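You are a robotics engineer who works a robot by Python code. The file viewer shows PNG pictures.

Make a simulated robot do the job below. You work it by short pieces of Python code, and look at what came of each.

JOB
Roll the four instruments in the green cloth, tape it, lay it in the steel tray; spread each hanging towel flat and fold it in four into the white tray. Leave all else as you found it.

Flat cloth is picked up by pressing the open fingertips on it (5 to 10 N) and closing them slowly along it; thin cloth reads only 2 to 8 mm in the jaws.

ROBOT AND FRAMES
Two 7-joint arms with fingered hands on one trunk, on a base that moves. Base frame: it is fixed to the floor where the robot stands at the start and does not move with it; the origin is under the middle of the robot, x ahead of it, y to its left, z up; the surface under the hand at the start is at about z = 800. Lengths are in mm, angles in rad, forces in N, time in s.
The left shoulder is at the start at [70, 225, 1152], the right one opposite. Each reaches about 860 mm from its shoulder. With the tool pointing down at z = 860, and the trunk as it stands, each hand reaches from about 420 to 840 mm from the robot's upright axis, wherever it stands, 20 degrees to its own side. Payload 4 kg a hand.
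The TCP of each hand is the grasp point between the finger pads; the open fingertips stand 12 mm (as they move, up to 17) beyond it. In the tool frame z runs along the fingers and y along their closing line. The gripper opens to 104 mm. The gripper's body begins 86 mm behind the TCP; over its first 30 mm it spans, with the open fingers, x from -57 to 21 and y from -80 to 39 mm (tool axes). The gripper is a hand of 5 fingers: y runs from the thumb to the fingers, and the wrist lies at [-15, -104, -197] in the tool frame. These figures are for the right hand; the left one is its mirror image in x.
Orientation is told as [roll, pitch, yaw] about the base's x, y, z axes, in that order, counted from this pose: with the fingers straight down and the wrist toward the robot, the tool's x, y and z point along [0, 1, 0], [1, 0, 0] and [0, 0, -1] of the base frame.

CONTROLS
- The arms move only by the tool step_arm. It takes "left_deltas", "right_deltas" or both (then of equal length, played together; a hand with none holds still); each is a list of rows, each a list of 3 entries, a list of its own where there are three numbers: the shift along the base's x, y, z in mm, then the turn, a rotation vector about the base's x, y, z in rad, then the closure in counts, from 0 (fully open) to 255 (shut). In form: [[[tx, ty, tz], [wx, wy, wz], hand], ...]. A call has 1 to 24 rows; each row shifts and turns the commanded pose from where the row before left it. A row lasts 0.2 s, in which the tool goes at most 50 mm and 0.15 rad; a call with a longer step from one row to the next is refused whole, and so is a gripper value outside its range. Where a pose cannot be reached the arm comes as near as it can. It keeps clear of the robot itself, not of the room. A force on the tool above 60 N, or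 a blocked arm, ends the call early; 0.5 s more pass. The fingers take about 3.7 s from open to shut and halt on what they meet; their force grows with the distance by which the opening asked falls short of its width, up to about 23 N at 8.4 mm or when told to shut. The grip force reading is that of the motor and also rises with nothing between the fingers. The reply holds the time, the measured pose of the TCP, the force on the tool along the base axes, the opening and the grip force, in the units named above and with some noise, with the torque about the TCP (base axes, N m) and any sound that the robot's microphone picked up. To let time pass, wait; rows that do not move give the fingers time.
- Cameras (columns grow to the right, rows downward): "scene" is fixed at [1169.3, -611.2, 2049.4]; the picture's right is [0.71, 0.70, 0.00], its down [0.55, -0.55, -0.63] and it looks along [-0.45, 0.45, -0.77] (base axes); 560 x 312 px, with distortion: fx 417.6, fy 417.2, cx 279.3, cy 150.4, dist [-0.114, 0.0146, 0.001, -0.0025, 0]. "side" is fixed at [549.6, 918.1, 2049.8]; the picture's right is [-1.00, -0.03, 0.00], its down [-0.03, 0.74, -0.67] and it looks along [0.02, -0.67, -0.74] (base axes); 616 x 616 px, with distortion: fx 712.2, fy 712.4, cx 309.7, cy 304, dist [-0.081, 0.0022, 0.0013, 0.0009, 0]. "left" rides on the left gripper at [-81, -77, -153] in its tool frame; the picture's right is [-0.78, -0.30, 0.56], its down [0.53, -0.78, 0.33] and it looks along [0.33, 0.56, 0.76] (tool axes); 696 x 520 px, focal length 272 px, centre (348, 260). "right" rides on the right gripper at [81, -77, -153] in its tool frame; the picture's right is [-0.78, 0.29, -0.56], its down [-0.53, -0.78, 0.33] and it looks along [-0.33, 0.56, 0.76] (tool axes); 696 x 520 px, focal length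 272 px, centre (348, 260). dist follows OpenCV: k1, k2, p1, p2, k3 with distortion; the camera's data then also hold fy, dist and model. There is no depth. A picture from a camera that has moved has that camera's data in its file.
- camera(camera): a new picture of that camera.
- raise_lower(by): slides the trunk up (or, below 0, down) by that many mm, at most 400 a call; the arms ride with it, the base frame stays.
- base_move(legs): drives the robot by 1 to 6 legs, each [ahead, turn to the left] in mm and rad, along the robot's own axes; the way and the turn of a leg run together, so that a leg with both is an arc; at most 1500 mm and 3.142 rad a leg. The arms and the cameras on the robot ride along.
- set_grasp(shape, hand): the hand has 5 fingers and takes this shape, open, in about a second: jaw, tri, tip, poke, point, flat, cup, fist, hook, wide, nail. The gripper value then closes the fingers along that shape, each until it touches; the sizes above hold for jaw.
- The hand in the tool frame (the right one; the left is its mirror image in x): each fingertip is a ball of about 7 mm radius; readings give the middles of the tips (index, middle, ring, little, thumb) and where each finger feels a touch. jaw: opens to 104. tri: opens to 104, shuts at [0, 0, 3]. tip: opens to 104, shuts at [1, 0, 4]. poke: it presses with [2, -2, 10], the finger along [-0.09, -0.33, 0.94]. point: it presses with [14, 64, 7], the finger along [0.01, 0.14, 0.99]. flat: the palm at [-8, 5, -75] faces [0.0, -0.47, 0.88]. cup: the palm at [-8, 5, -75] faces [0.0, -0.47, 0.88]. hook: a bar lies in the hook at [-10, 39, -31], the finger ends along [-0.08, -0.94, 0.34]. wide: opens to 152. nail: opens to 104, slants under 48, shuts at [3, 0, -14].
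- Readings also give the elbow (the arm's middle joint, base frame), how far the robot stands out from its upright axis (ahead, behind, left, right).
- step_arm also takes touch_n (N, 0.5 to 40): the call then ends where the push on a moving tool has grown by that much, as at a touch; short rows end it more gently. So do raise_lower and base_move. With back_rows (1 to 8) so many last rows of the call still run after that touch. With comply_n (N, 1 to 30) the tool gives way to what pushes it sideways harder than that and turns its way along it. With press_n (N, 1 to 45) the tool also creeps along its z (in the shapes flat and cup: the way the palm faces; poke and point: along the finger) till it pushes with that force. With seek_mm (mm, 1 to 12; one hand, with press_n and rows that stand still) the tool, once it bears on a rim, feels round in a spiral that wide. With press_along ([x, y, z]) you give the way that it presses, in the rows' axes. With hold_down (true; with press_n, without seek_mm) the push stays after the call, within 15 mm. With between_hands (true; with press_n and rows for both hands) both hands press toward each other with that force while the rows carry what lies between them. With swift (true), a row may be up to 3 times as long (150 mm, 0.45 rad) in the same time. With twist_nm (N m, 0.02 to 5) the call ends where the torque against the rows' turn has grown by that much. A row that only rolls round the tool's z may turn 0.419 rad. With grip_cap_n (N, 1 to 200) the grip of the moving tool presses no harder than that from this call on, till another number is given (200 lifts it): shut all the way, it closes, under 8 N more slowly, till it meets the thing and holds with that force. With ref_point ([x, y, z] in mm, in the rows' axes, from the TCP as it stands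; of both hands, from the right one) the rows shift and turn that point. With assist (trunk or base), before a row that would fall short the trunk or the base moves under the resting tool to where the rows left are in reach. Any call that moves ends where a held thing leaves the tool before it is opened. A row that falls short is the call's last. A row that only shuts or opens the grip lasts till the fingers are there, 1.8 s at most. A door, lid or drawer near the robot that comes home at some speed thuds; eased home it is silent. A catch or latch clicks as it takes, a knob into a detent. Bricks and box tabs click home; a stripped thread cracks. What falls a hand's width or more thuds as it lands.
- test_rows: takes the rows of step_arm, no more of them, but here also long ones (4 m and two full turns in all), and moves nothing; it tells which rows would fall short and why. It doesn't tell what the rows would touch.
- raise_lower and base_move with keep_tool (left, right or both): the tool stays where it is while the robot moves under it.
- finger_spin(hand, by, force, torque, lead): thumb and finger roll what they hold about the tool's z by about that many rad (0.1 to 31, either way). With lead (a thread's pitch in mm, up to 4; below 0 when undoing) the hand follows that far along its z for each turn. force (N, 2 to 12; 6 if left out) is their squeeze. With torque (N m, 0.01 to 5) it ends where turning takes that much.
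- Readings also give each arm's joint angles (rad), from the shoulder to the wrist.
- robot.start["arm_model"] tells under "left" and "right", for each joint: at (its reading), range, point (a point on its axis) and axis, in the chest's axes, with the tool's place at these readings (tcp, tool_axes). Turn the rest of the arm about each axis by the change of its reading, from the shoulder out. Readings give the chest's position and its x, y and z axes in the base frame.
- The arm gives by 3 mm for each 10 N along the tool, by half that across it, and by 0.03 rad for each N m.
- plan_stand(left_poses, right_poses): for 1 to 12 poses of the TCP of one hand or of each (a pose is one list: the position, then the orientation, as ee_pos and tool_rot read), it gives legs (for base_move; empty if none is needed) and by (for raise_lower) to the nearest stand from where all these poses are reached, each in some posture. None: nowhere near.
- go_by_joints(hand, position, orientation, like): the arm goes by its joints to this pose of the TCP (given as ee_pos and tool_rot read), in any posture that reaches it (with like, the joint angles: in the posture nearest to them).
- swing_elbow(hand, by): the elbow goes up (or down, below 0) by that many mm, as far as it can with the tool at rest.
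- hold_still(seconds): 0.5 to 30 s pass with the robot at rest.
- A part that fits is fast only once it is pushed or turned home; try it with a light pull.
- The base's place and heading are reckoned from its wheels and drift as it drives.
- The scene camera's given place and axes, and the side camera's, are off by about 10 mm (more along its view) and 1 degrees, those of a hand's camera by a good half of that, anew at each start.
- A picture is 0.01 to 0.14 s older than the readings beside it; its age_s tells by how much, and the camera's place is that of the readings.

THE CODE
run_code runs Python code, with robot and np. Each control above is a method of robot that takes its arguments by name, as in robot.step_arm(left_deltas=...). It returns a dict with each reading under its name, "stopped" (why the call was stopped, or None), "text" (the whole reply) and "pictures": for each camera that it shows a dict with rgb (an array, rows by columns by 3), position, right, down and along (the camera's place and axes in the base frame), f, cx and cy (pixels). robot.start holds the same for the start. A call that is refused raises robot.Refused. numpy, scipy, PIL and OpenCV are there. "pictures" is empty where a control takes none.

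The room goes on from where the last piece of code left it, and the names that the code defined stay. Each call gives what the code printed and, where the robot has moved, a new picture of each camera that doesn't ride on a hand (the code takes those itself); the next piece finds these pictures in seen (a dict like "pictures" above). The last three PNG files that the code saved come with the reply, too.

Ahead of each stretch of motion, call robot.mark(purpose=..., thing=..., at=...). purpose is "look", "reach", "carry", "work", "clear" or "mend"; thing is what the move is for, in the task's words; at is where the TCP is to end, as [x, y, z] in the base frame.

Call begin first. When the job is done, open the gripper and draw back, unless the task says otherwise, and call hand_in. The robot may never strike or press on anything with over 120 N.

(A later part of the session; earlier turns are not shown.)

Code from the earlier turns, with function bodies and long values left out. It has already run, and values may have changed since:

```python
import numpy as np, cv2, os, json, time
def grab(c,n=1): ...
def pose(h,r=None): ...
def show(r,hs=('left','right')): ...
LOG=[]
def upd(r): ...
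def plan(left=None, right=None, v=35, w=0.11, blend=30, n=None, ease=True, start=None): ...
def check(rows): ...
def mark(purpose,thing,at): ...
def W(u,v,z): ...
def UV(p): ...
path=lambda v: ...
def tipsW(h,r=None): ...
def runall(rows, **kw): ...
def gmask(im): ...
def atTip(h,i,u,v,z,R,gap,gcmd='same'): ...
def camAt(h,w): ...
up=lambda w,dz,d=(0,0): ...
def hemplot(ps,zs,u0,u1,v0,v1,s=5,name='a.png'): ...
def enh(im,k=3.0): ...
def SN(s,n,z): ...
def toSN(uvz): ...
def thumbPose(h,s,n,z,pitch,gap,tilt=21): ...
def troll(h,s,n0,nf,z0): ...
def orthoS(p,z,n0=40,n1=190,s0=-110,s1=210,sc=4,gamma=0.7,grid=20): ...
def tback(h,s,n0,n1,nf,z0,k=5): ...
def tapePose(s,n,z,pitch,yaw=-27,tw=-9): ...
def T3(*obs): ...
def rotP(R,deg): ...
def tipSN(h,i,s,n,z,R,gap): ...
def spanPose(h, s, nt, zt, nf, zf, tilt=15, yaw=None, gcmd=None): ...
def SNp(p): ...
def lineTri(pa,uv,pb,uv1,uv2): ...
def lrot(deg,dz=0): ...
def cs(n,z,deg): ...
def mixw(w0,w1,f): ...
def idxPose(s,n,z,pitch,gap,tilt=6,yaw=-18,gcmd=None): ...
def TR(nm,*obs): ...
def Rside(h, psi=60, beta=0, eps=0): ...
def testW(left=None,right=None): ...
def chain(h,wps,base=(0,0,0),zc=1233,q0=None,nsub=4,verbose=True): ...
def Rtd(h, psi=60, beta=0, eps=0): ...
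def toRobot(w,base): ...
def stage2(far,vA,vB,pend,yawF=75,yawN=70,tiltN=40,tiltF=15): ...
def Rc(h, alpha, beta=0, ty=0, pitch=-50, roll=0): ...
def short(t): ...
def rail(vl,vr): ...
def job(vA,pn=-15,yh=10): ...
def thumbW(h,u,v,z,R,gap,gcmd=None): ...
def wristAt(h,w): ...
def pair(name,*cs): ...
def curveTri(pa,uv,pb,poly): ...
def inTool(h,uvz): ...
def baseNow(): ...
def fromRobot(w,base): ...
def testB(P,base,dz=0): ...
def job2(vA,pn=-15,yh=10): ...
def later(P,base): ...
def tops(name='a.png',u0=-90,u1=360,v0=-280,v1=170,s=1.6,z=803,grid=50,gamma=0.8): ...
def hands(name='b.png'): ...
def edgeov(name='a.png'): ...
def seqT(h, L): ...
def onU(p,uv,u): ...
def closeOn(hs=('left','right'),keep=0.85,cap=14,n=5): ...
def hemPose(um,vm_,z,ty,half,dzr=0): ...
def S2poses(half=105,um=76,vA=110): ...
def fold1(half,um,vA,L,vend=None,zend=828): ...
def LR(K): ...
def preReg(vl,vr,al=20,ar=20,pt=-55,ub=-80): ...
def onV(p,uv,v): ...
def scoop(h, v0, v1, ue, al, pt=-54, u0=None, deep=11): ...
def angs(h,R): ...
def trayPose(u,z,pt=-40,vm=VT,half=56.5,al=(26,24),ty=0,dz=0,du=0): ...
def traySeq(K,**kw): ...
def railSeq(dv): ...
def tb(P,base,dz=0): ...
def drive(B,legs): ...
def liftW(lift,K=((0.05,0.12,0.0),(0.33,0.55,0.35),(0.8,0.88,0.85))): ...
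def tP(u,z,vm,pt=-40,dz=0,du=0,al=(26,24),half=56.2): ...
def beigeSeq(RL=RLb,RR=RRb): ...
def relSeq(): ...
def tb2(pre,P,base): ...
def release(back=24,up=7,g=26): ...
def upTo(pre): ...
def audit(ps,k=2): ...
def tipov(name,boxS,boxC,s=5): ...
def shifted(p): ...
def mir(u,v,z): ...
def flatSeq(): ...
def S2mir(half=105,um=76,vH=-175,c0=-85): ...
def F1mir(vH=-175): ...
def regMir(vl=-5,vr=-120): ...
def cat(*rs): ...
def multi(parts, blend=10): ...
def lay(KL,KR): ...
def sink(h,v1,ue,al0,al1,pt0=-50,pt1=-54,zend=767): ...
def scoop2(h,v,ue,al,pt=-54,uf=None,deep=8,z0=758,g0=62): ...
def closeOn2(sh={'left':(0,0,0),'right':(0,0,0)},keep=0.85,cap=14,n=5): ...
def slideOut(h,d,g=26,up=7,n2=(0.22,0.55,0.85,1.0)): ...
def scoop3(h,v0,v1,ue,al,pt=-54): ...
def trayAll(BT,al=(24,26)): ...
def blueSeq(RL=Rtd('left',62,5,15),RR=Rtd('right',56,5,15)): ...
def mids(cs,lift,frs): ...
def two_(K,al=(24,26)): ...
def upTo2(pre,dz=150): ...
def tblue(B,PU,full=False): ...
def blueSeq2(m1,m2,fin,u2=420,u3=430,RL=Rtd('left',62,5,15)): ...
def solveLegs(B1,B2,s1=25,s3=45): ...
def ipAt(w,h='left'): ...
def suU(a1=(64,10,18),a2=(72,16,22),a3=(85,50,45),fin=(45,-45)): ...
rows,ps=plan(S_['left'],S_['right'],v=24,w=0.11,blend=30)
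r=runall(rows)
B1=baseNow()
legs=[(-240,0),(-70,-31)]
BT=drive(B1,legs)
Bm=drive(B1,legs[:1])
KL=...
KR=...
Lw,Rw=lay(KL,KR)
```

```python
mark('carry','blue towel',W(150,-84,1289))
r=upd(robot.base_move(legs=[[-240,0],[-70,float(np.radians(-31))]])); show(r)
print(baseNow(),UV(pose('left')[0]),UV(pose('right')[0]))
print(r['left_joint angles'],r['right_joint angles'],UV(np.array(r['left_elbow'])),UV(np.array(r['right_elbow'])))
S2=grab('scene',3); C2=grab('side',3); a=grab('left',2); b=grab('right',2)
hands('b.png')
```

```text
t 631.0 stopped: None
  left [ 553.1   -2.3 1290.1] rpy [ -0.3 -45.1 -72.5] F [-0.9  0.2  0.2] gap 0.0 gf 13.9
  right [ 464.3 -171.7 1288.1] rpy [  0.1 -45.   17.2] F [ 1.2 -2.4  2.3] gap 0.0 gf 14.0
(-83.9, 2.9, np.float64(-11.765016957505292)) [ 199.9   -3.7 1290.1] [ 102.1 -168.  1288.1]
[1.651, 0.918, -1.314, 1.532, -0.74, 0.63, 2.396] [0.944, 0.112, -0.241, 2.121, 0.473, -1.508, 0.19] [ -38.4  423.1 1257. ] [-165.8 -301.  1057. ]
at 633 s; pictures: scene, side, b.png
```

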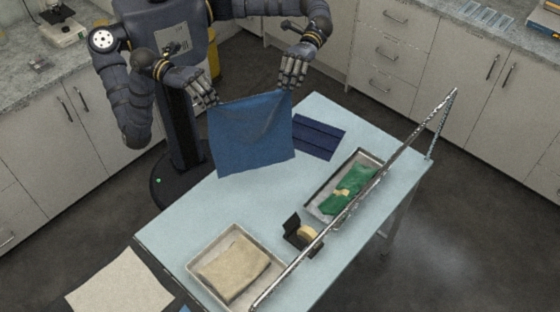

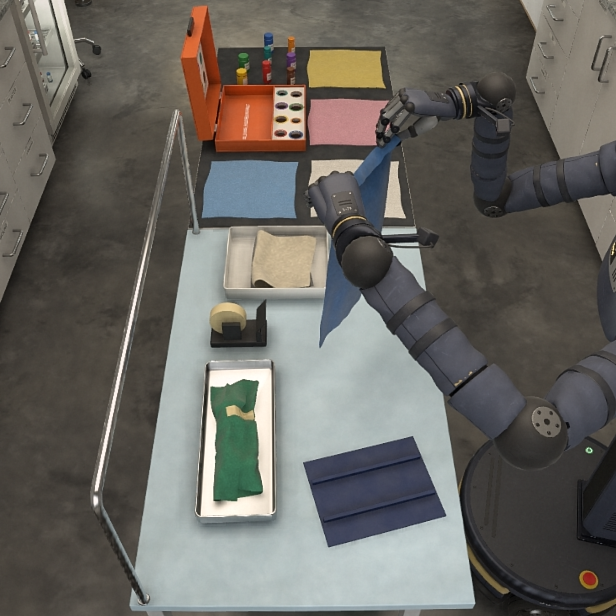

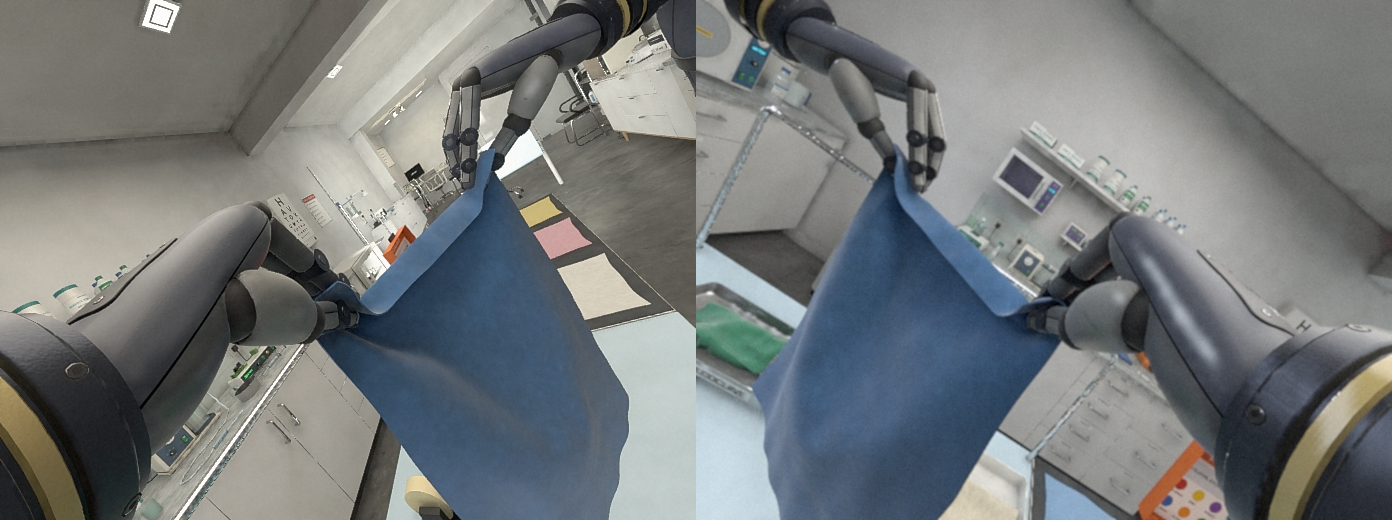

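```python
Lw=[(W(270,2,1262),Rc('left',55,5)),(W(301,6,1197),Rc('left',48,8))]
Rw=[(W(235,-184,1258),Rc('right',36,5)),(W(303,-187,1190),Rc('right',45,8))]
rows,ps=plan(Lw,Rw,v=15,w=0.06,blend=40)
t=short(check(rows)); print(t,len(rows['left']),[round(np.linalg.norm(l[0]-q[0])) for l,q in zip(ps['left'],ps['right'])])
if t=='OK':
    mark('carry','blue towel',W(302,-90,1194))
    r=runall(rows); show(r)
    print(r['left_joint angles'],r['right_joint angles'],UV(np.array(r['left_elbow'])),UV(np.array(r['right_elbow'])))
    S2=grab('scene',3); C2=grab('side',3); a=grab('left',2); b=grab('right',2)
    hands('b.png'); pair('a.png',(S2,220,60,420,260,4,20,0.8),(C2,180,140,380,440,3,20,0.8))
```

```text
OK 17 [191, 191, 189, 188, 188, 187, 187, 187, 187, 188, 188, 189, 190, 190, 191, 192, 193, 193]
t 637.1 stopped: None
  left [ 653.8   13.2 1196.8] rpy [ -7.9 -44.6 -39.2] F [-0.9  1.5  1.7] gap 0.0 gf 13.5
  right [ 666.5 -178.8 1189.9] rpy [  7.7 -44.2  42.3] F [-0.5 -2.2  1.2] gap 0.0 gf 14.3
   left joints allow a turn about the tool's z of [0.0, -3.316]
   right joints allow a turn about the tool's z of [2.269, -0.175]
[1.972, 0.82, -2.089, 1.534, -0.901, -0.063, 2.859] [1.272, 0.103, -0.314, 0.73, 1.489, -1.044, -0.911] [ -36.6  401.  1317. ] [-124.1 -308.3 1155. ]
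at 638 s; pictures: scene, side, b.png, a.png
```

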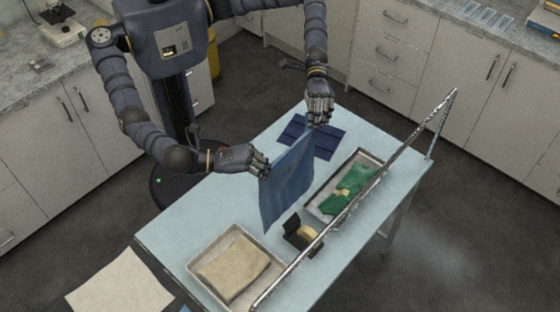

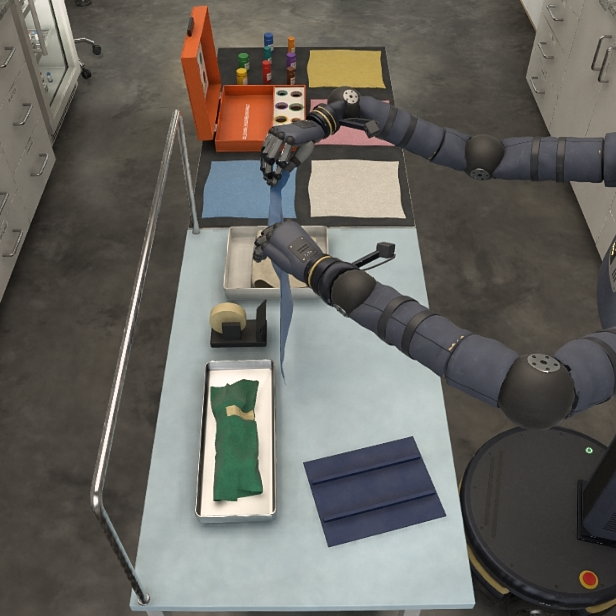

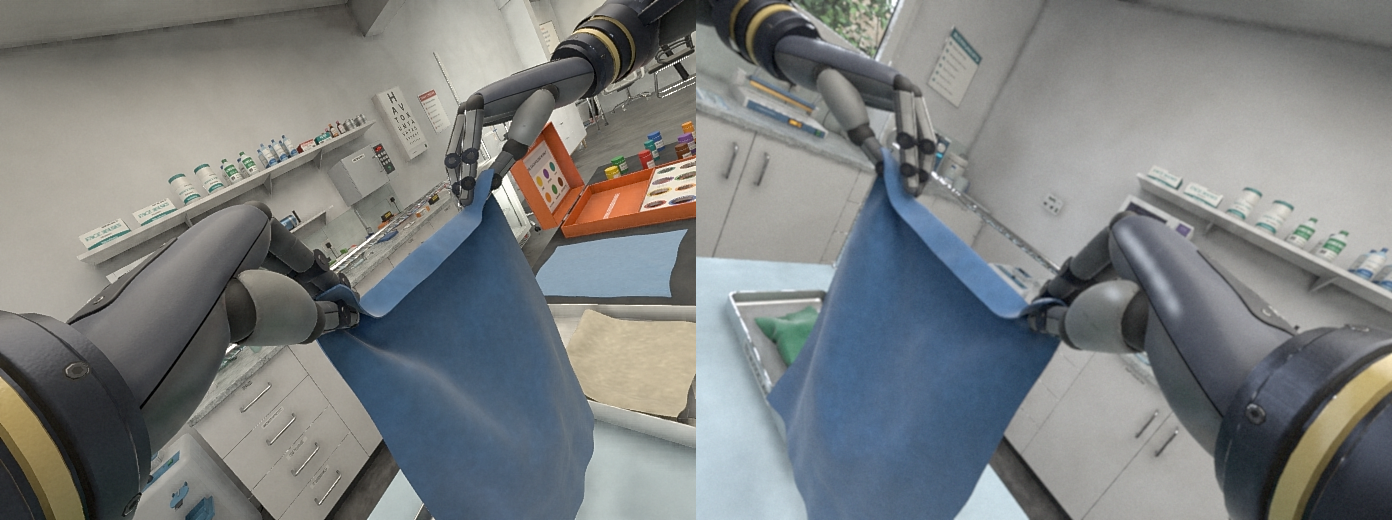

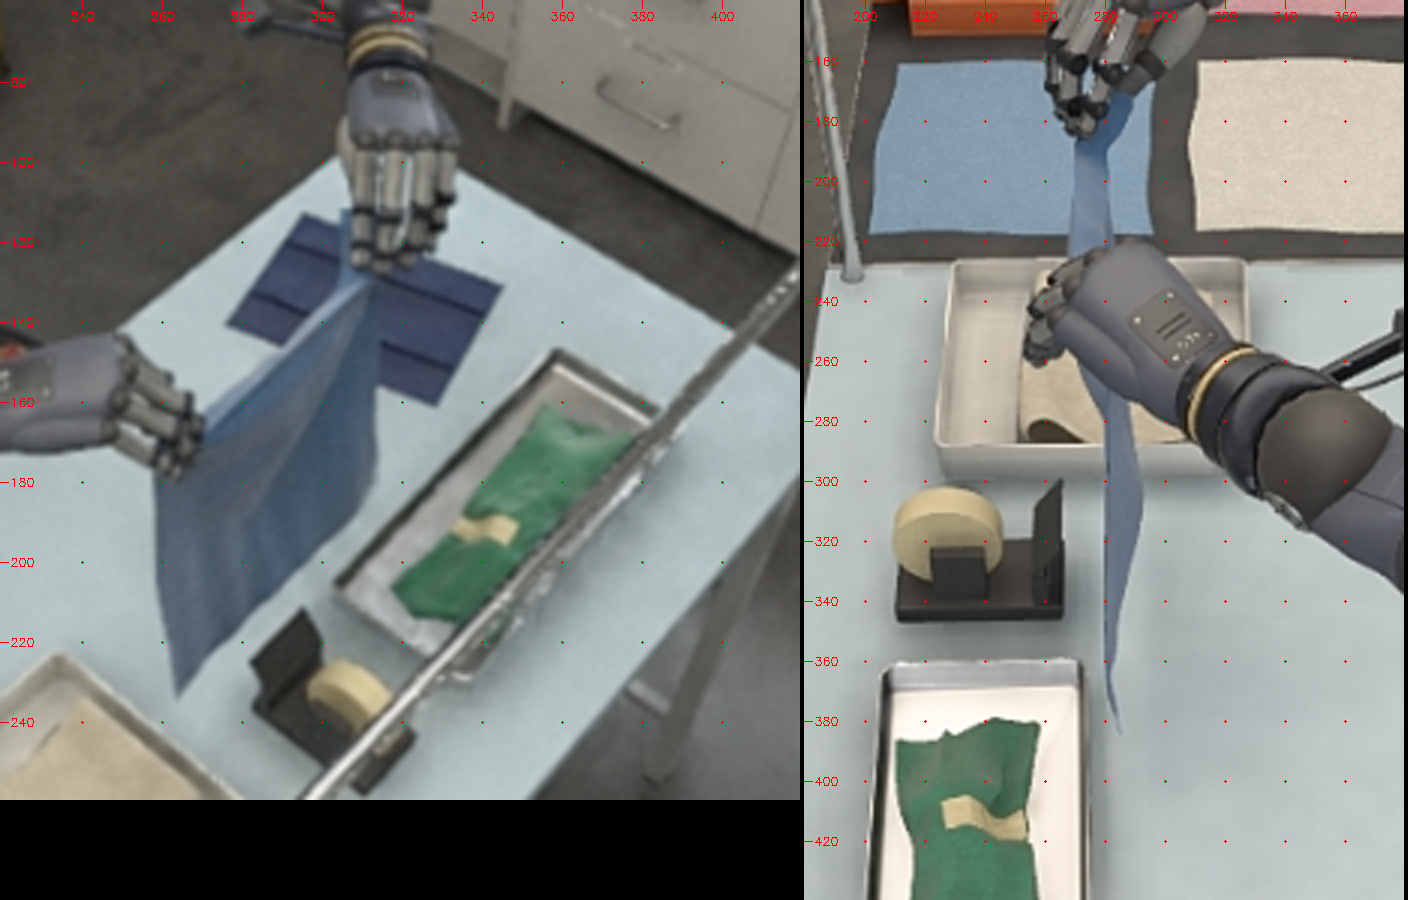

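```python
S2=grab('scene',3); C2=grab('side',3); a=grab('left',2); b=grab('right',2)
pair('a.png',(S2,250,160,330,245,8,10,0.8),(C2,260,250,320,400,5,10,0.8))
pair('b.png',(a,500,330,660,520,4,20,0.8),(b,30,320,190,520,4,20,0.8))
TR('Lfoot',(S2,(314,180)),(C2,(285,385)),(b,(73,398)))
TR('Lfoot',(S2,(314,180)),(C2,(285,385)))
TR('Rfoot',(S2,(263.7,233.5)),(a,(594,425)))
print(onU(S2,(263.7,233.5),310))
```

```text
Lfoot [295.8  58.2 860.3] [-1.1  0.9 -1.  -0.1 -0.5 -0.5]
Lfoot [294.5  61.3 863.6] [-0.7 -0.3 -0.4  0.2]
Rfoot [ 303.7 -199.   840.9] [ 0.7  0.1  0.2 -0.1]
[ 310.  -208.1  861.8]
at 638 s; pictures: a.png, b.png
```

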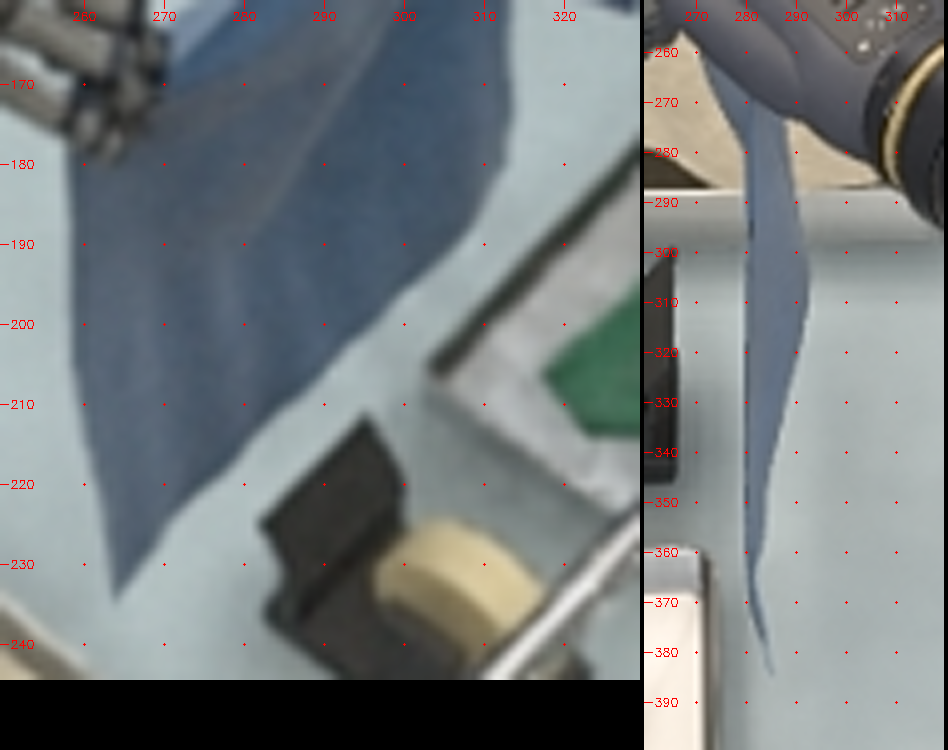

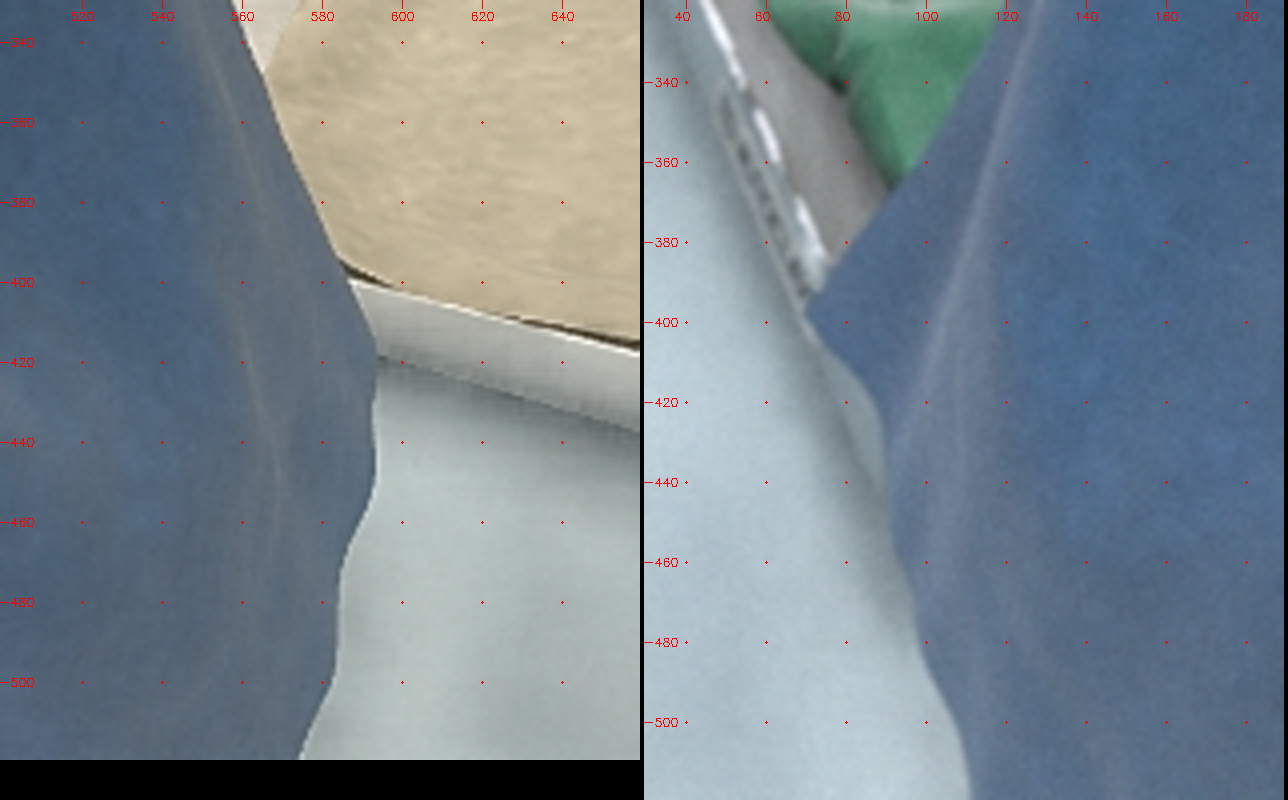

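```python
TR('Lfoot',(S2,(312.8,181)),(C2,(285.5,385)),(b,(70,398)))
TR('Rfoot',(S2,(264,234.5)),(a,(593.5,417)))
for uv in [(308,188.5),(300,196),(290,205.5),(280,215),(270,225)]: print(uv,onU(S2,uv,303))
print(UV(pose('left')[0]),UV(pose('right')[0]))
pair('a.png',(a,290,160,520,360,4,20,0.8),(b,160,130,390,360,4,20,0.8))
```

```text
Lfoot [293.5  58.5 860.1] [-0.3 -0.4 -0.4  0.1 -0.   0.1]
Rfoot [ 304.6 -206.   846.3] [-0.9 -0.1 -0.3  0.2]
(308, 188.5) [303.   22.3 859.4]
(300, 196) [303.  -20.6 860.8]
(290, 205.5) [303.  -72.4 861.6]
(280, 215) [ 303.  -122.5  862.3]
(270, 225) [ 303.  -171.   859.6]
[ 301.3    6.3 1196.8] [ 303.6 -186.1 1189.9]
at 638 s; pictures: a.png
```

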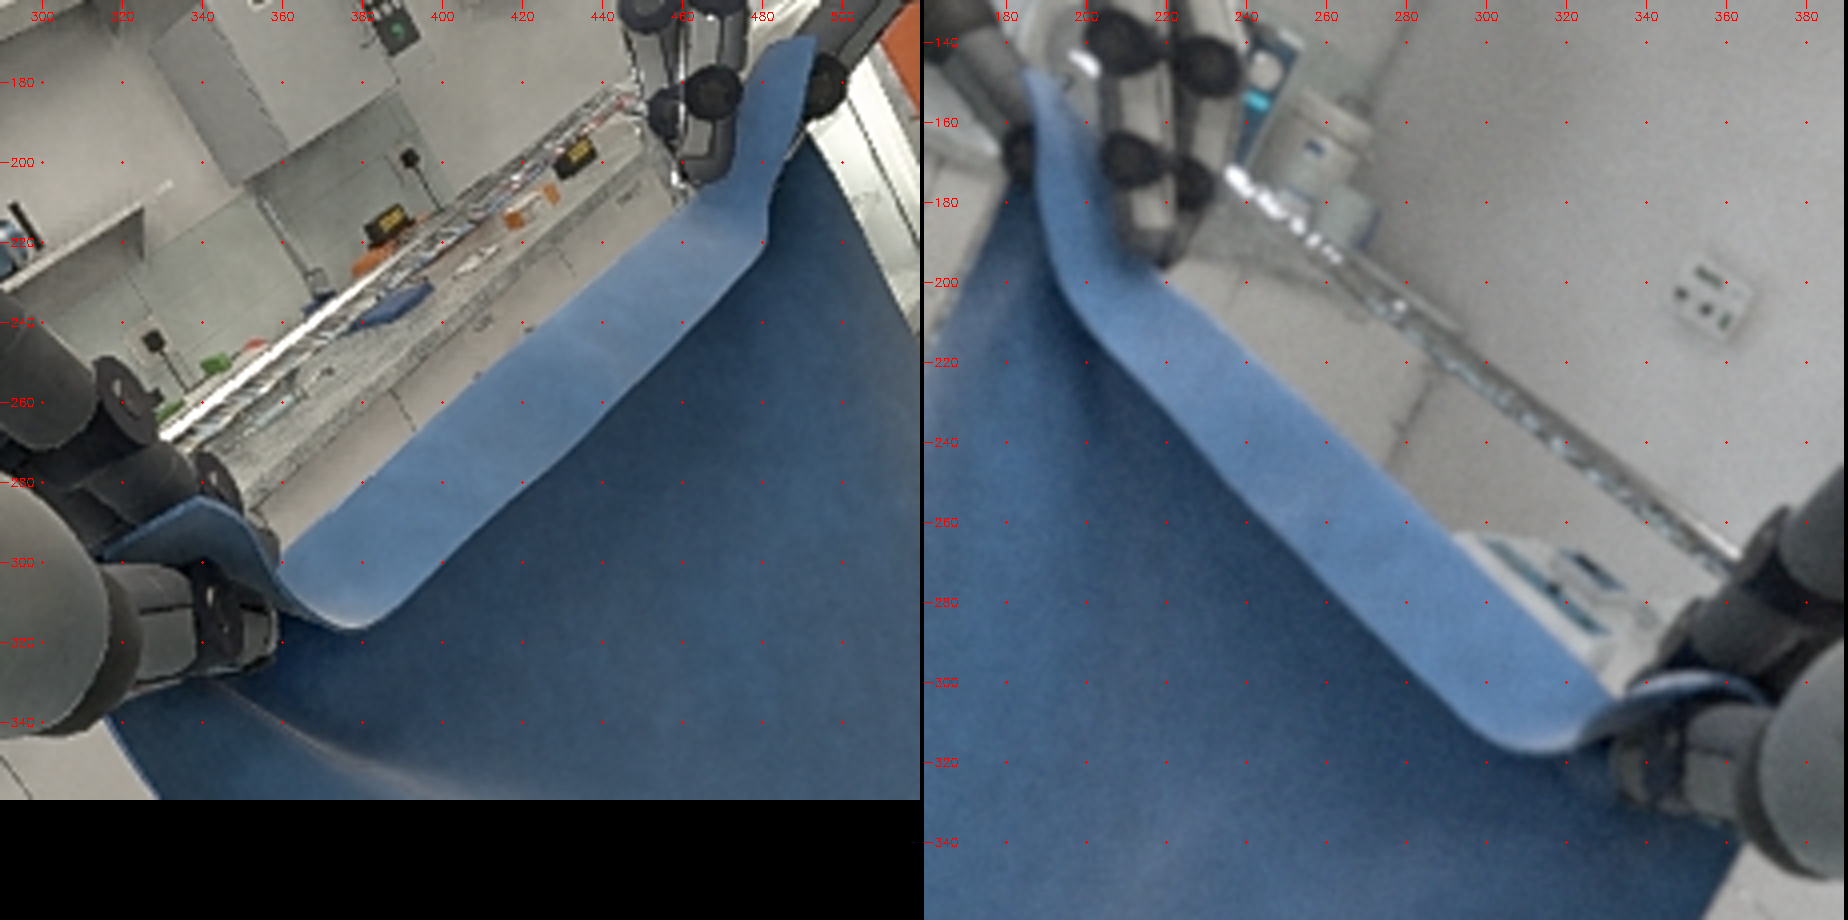

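```python
pair('a.png',(S2,250,100,335,185,9,10,0.8),(C2,255,150,315,235,9,10,0.8))
# hem line seen in both hand cameras
polyA=[(380,316),(400,300),(440,262),(480,222),(484,205),(492,185),(493,169)]
polyB=[(185,147),(188,180),(196,203),(240,253),(295,310),(312,317)]
for uv in [(400,300),(420,281),(440,262),(460,243),(478,225)]: print('hem',uv,curveTri(a,uv,b,polyB))
polyB2=[(220,198),(260,236),(300,273),(330,301)]
for uv in [(380,283),(400,266),(420,249),(440,230),(458,213)]: print('ridge',uv,curveTri(a,uv,b,polyB2))
print(tipsW('left'),tipsW('right'))
```

```text
hem (400, 300) (array([ 360. ,  -78. , 1136.4]), 0.0)
hem (420, 281) (array([ 361.5, -116.2, 1134.3]), 0.5)
hem (440, 262) (array([ 334.9, -131. , 1147.1]), 2.1)
hem (460, 243) (array([ 311.2, -144. , 1158.6]), 4.0)
hem (478, 225) (array([ 291.9, -155. , 1168.6]), 5.0)
ridge (380, 283) (array([ 431.4, -113. , 1137.9]), 1.7)
ridge (400, 266) (array([ 395.2, -128.8, 1150.8]), 3.3)
ridge (420, 249) (array([ 363.8, -142.5, 1162. ]), 4.9)
ridge (440, 230) (array([ 335.6, -155.2, 1173.8]), 5.0)
ridge (458, 213) (array([ 313. , -165.3, 1183.2]), 5.2)
[[ 302.5   -2.3 1197.5]
 [ 313.     7.5 1193.5]
 [ 321.8   24.5 1194.2]
 [ 328.8   41.8 1202.3]
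 [ 300.7    7.2 1190. ]] [[ 308.7 -178.7 1191.5]
 [ 315.8 -190.7 1186.1]
 [ 322.1 -205.2 1187.1]
 [ 329.1 -222.2 1195.4]
 [ 303.8 -187.2 1183.8]]
at 638 s; pictures: a.png
```

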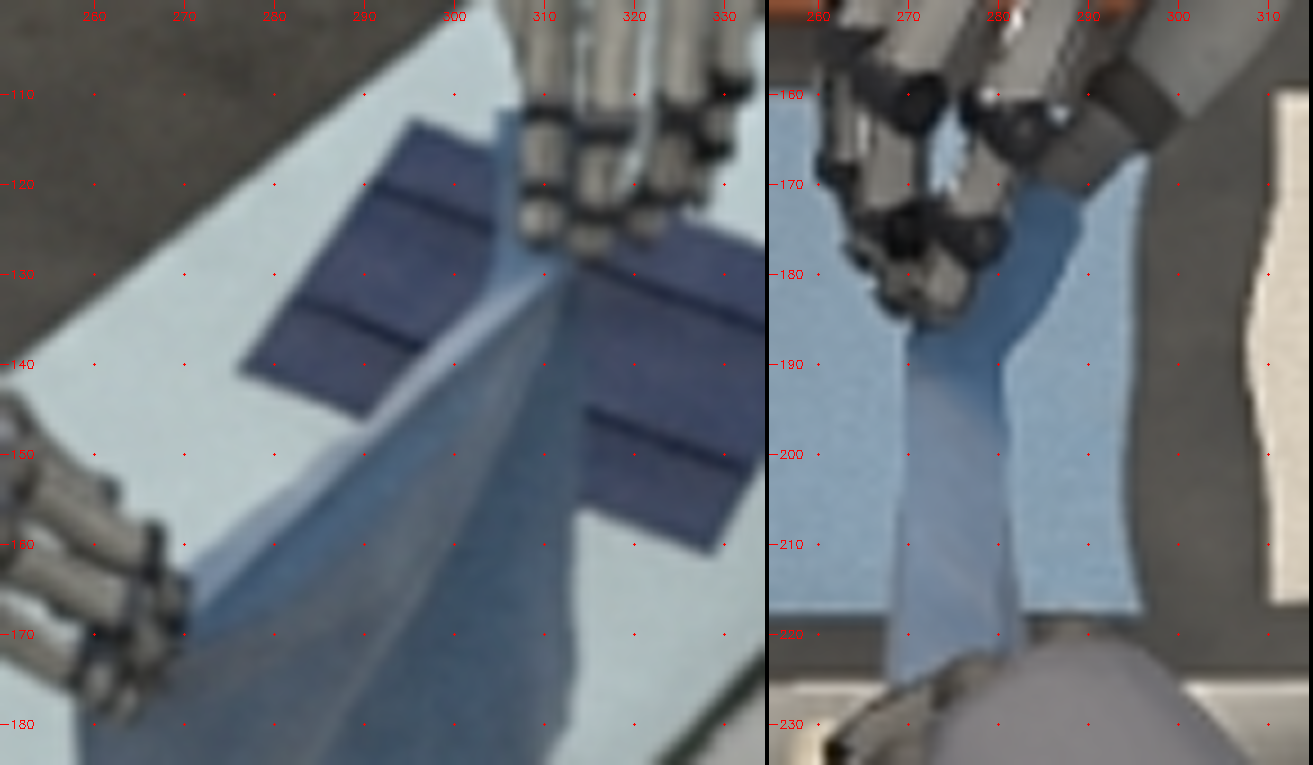

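```python
hemC=[(289,172),(287,180),(280.5,190),(281,200),(282,212),(283,222),(285,240)]
ridC=[(270,186),(269.5,200),(268.5,212),(267.5,224),(266,240)]
for uv in [(420,281),(440,262),(460,243),(478,225)]: print('hem',uv,curveTri(a,uv,C2,hemC))
for uv in [(400,266),(420,249),(440,230),(458,213)]: print('ridge',uv,curveTri(a,uv,C2,ridC))
hemS=[(304.5,112),(304.5,126),(303,132),(290,146),(280,153),(270,162)]
for uv in [(185,147),(188,180),(196,203),(240,253),(295,310)]: print('hemS',uv,curveTri(b,uv,S2,hemS))
ridS=[(312,129),(300,139.5),(290,150),(280,159),(271,167)]
for uv in [(220,198),(260,236),(300,273),(330,301)]: print('ridS',uv,curveTri(b,uv,S2,ridS))
TR('Ltop',(S2,(304.7,112)),(b,(185,147)))
```

```text
hem (420, 281) (array([ 288.2,  -54.5, 1173.4]), 0.1)
hem (440, 262) (array([ 291. ,  -85.9, 1170.8]), 0.0)
hem (460, 243) (array([ 293.9, -122.7, 1168. ]), 0.1)
hem (478, 225) (array([ 296.7, -162.1, 1165.9]), 0.1)
ridge (400, 266) (array([ 319. ,  -69.2, 1181.4]), 0.0)
ridge (420, 249) (array([ 318.4,  -99.5, 1180.5]), 0.0)
ridge (440, 230) (array([ 317.6, -134.7, 1181.1]), 0.1)
ridge (458, 213) (array([ 317.5, -171.3, 1181.4]), 0.0)
hemS (185, 147) (array([ 271. ,   16.4, 1221.6]), 1.3)
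hemS (188, 180) (array([ 280.4,    7.6, 1196.1]), 0.1)
hemS (196, 203) (array([ 289.3,   -4. , 1180.5]), 0.0)
hemS (240, 253) (array([ 298.8,  -74.6, 1170.5]), 0.1)
hemS (295, 310) (array([ 295.9, -153.6, 1170.4]), 0.1)
ridS (220, 198) (array([ 313.4,    1.3, 1191.2]), 0.7)
ridS (260, 236) (array([ 315.6,  -69.2, 1188.2]), 0.1)
ridS (300, 273) (array([ 317.6, -126.6, 1186.4]), 0.0)
ridS (330, 301) (array([ 317.7, -164. , 1185.6]), 0.0)
Ltop [ 271.4   16.8 1221.3] [-0.2 -1.2  0.1  0.3]
at 638 s; pictures: none, as the robot has not moved
```

```python
KL=[(303,8,1160,48,8),(302,8,1139,48,7),(286,8,1131,48,5)]
KR=[(303,-185,1162,45,8),(302,-185,1142,45,7),(286,-185,1134,45,5)]
KL2=[(250,8,1101,49,2),(125,8,985,52,0),(11,8,878,55,0)]
KR2=[(250,-185,1104,46,2),(124,-185,987,50,0),(9,-185,879,55,0)]
KL3=[(-19,8,846,55,0),(-40,8,824,55,0)]
KR3=[(-21,-185,847,55,0),(-42,-185,824,55,0)]
rows,ps=multi([lay(KL,KR)+(11,),lay(KL2,KR2)+(23,),lay(KL3,KR3)+(12,)])
print(short(check(rows)),len(rows['left']))
La,Ra=lay(KL+KL2+KL3,KR+KR2+KR3)
Lb=[thumbW('left',-54,27,767,Rc('left',20,0,0,-54),52),thumbW('left',-47,27,810,Rc('left',20,0,0,-54),22)]
Rb=[thumbW('right',-52.5,-188,767,Rc('right',58,0,0,-54),52),thumbW('right',-46,-188,810,Rc('right',58,0,0,-54),22)]
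Lc,Rcc=S2poses(105,74)
Ld,Rd=LR([((176,106,1140),(-33,124,1126),(-30,5,-80),(-17,15,10)),((176,-108,945),(-33,-106,935),(-25,3,-72),(-20,15,0)),((174,70,828),(-34,70,828),(-38,8,-76),(-46,5,4))])
print(short(testW(La+Lb+Lc+Ld,Ra+Rb+Rcc+Rd)),len(La+Lb+Lc+Ld))
audit(ps,4)
```

```text
OK 31
OK 17
0 L [ 301.    6. 1197.] cam [ 136.   76. 1259.] R [ 304. -186. 1190.] cam [ 135. -246. 1253.] camsep 322
4 L [ 303.    8. 1155.] cam [ 138.   78. 1217.] R [ 303. -185. 1157.] cam [ 134. -246. 1219.] camsep 323
8 L [ 286.    8. 1131.] cam [ 118.   78. 1185.] R [ 286. -185. 1134.] cam [ 115. -246. 1188.] camsep 323
12 L [ 220.    8. 1073.] cam [  51.   83. 1117.] R [ 219. -185. 1076.] cam [  48. -252. 1120.] camsep 334
16 L [ 155.    8. 1013.] cam [ -12.   87. 1054.] R [ 154. -185. 1015.] cam [ -16. -258. 1056.] camsep 345
20 L [ 91.   8. 953.] cam [-74.  92. 992.] R [  90. -185.  955.] cam [ -77. -265.  994.] camsep 357
24 L [ 27.   8. 893.] cam [-136.   97.  932.] R [  25. -185.  894.] cam [-138. -273.  934.] camsep 370
28 L [ -4.   8. 862.] cam [-166.   98.  902.] R [  -6. -185.  863.] cam [-168. -275.  903.] camsep 373
32 L [-33.   8. 832.] cam [-195.   98.  871.] R [ -35. -185.  832.] cam [-197. -275.  871.] camsep 373
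at 638 s; pictures: scene, side
```

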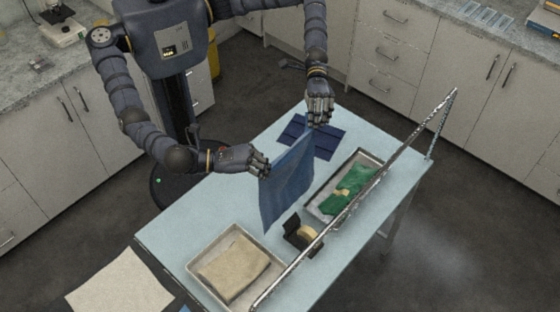

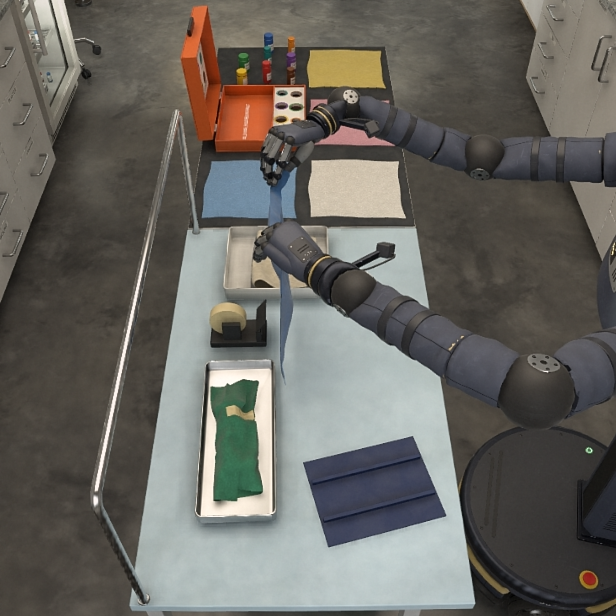

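```python
KL=[(307,8,1160,48,8),(307,8,1139,48,7),(286,8,1131,48,5)]
KR=[(306,-185,1162,45,8),(306,-185,1142,45,7),(286,-185,1134,45,5)]
rows,ps=multi([lay(KL,KR)+(12,),lay(KL2,KR2)+(23,)])
t=short(check(rows)); print(t,len(rows['left']))
rows,ps=multi([lay(KL,KR)+(12,),lay(KL2,KR2)+(23,),lay(KL3,KR3)+(12,)])
first={h:x[:24] for h,x in rows.items()}
t=short(check(first)); print(t,len(rows['left']))
if t=='OK':
    mark('work','blue towel',W(-41,-88,824))
    r=runall(first); show(r)
    print(UV(pose('left')[0]),UV(pose('right')[0]),UV(np.array(r['left_elbow'])),UV(np.array(r['right_elbow'])))
    S2=grab('scene',3); C2=grab('side',3); a=grab('left',2); b=grab('right',2)
    hands('b.png'); tops('a.png')
```

```text
OK 24
OK 31
t 642.8 stopped: None
  left [363.3  -0.8 878.7] rpy [ -0.4 -50.  -51.4] F [-0.5  2.9  2.4] gap 0.0 gf 13.6
  right [ 371.3 -194.2  879.4] rpy [ -0.2 -50.1  58.3] F [ 1.6 -1.2  3.1] gap 0.0 gf 14.1
   left joints allow a turn about the tool's z of [1.745, -3.142]
   right joints allow a turn about the tool's z of [1.745, -2.269]
[ 10.5   8.1 878.7] [   8.  -185.5  879.4] [ -72.8  436.  1120. ] [-410.  -316.9  925. ]
at 643 s; pictures: scene, side, b.png, a.png
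```

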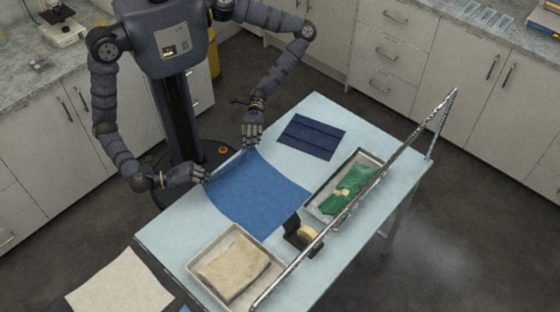

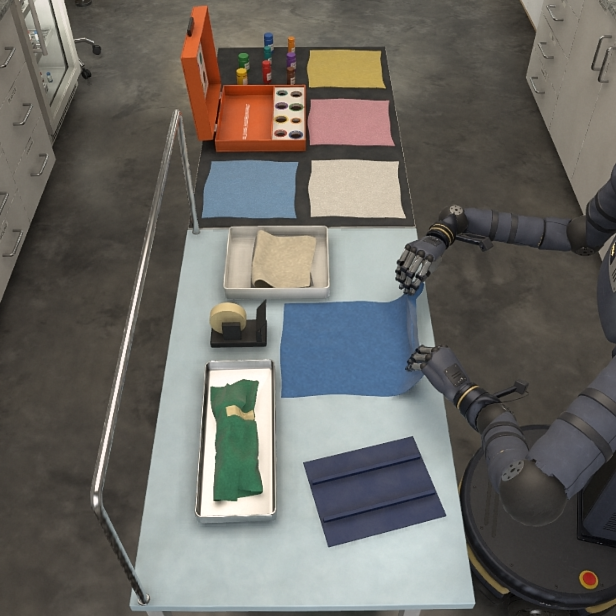

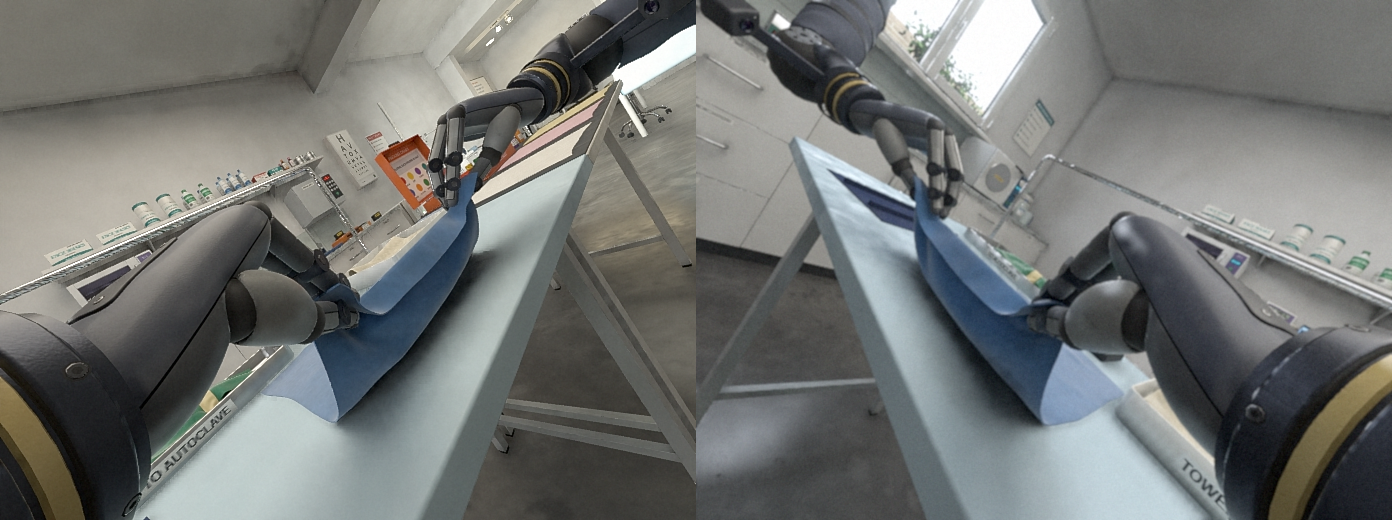

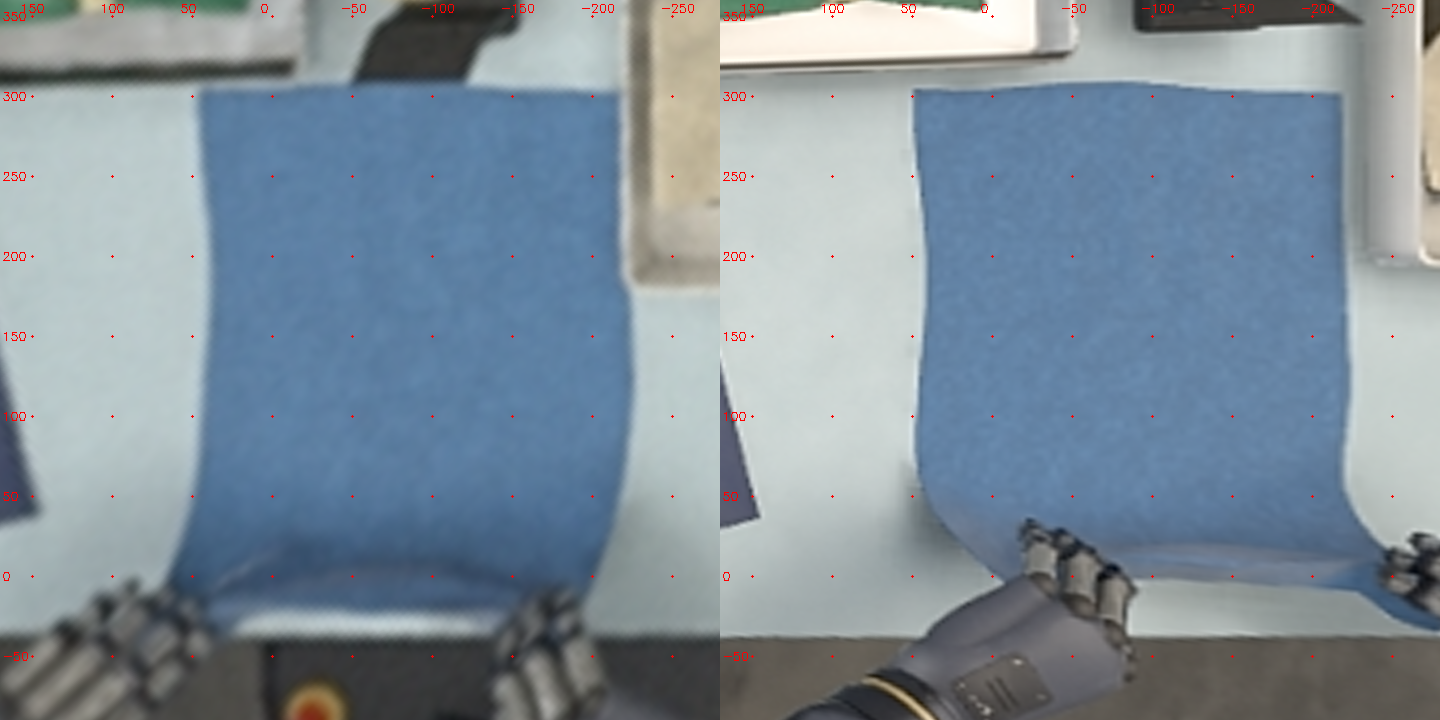

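```python
KL3=[(-20,8,847,55,0),(-43,8,824,55,0)]
KR3=[(-22,-185,847,55,0),(-44,-185,824,55,0)]
rows,ps=plan(*lay(KL3,KR3),v=13,blend=10)
t=short(check(rows)); print(t,len(rows['left']))
if t=='OK':
    mark('work','blue towel',W(-43,-88,824))
    r=runall(rows); show(r)
    print(UV(pose('left')[0]),UV(pose('right')[0]),UV(np.array(r['left_elbow'])),UV(np.array(r['right_elbow'])))
    S2=grab('scene',3); C2=grab('side',3); a=grab('left',2); b=grab('right',2)
    hands('b.png'); tops('a.png'); print(tipsW('left'),tipsW('right'))
```

```text
OK 8
t 645.0 stopped: None
  left [310.5  -4.4 823.8] rpy [  0.  -49.9 -52.1] F [-0.2  1.5  1.3] gap 0.0 gf 14.4
  right [ 320.3 -196.4  823.6] rpy [  0.  -50.1  58.3] F [ 1.6 -1.8  3.5] gap 0.0 gf 14.0
   left joints allow a turn about the tool's z of [4.363, -3.491]
   right joints allow a turn about the tool's z of [1.745, -2.269]
[-42.4   7.3 823.8] [ -43.  -184.9  823.6] [ -85.7  418.7 1075. ] [-453.2 -301.5  920. ]
[[-42.5  -1.3 824.6]
 [-30.3   7.  822.1]
 [-19.7  22.8 824. ]
 [-11.7  39.2 832.9]
 [-42.    8.2 817. ]] [[ -39.6 -176.8  825.9]
 [ -29.8 -187.2  821.5]
 [ -21.1 -200.4  823.3]
 [ -12.4 -216.1  832.5]
 [ -41.8 -185.8  817.6]]
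at 645 s; pictures: scene, side, b.png, a.png
```

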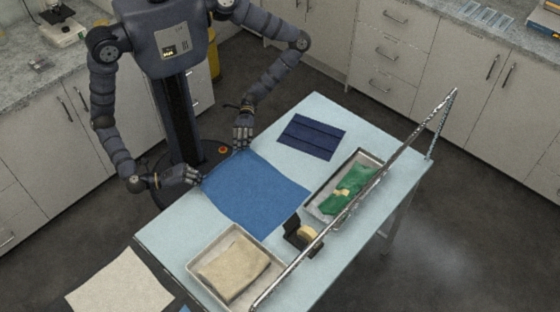

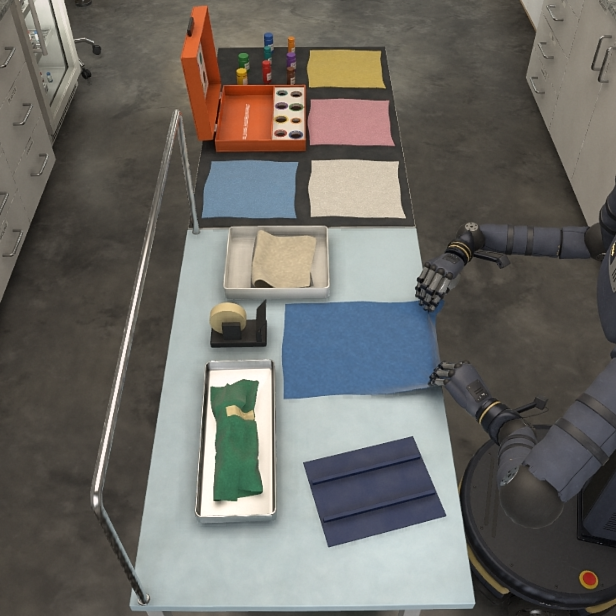

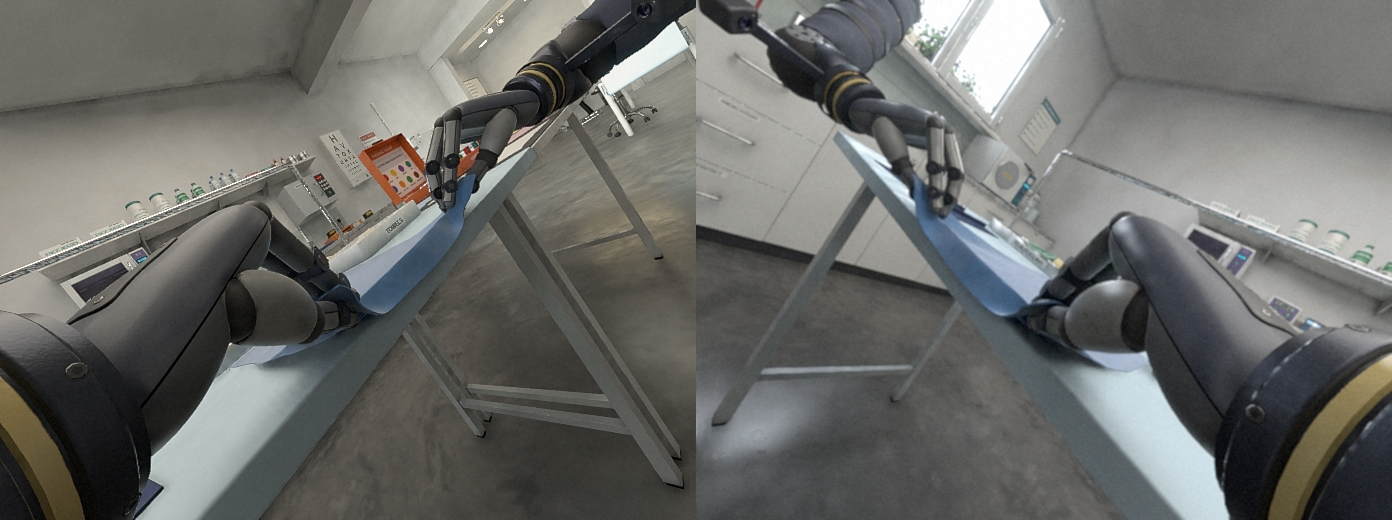

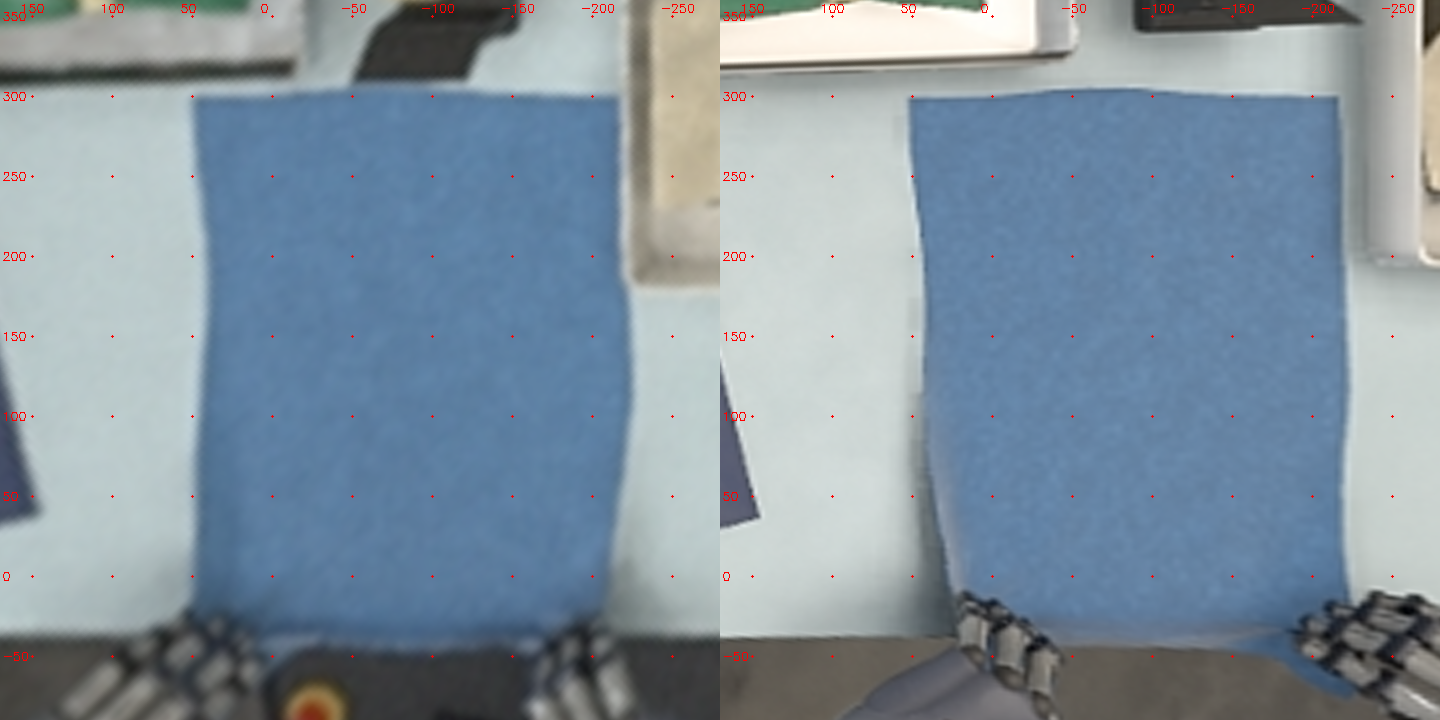

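```python
pair('a.png',(S2,185,135,265,200,8,10,0.8),(C2,405,280,475,400,6,10,0.8))
pair('b.png',(a,290,160,520,380,4,20,0.8),(b,170,150,400,370,4,20,0.8))
```

```text
at 645 s; pictures: a.png, b.png
```

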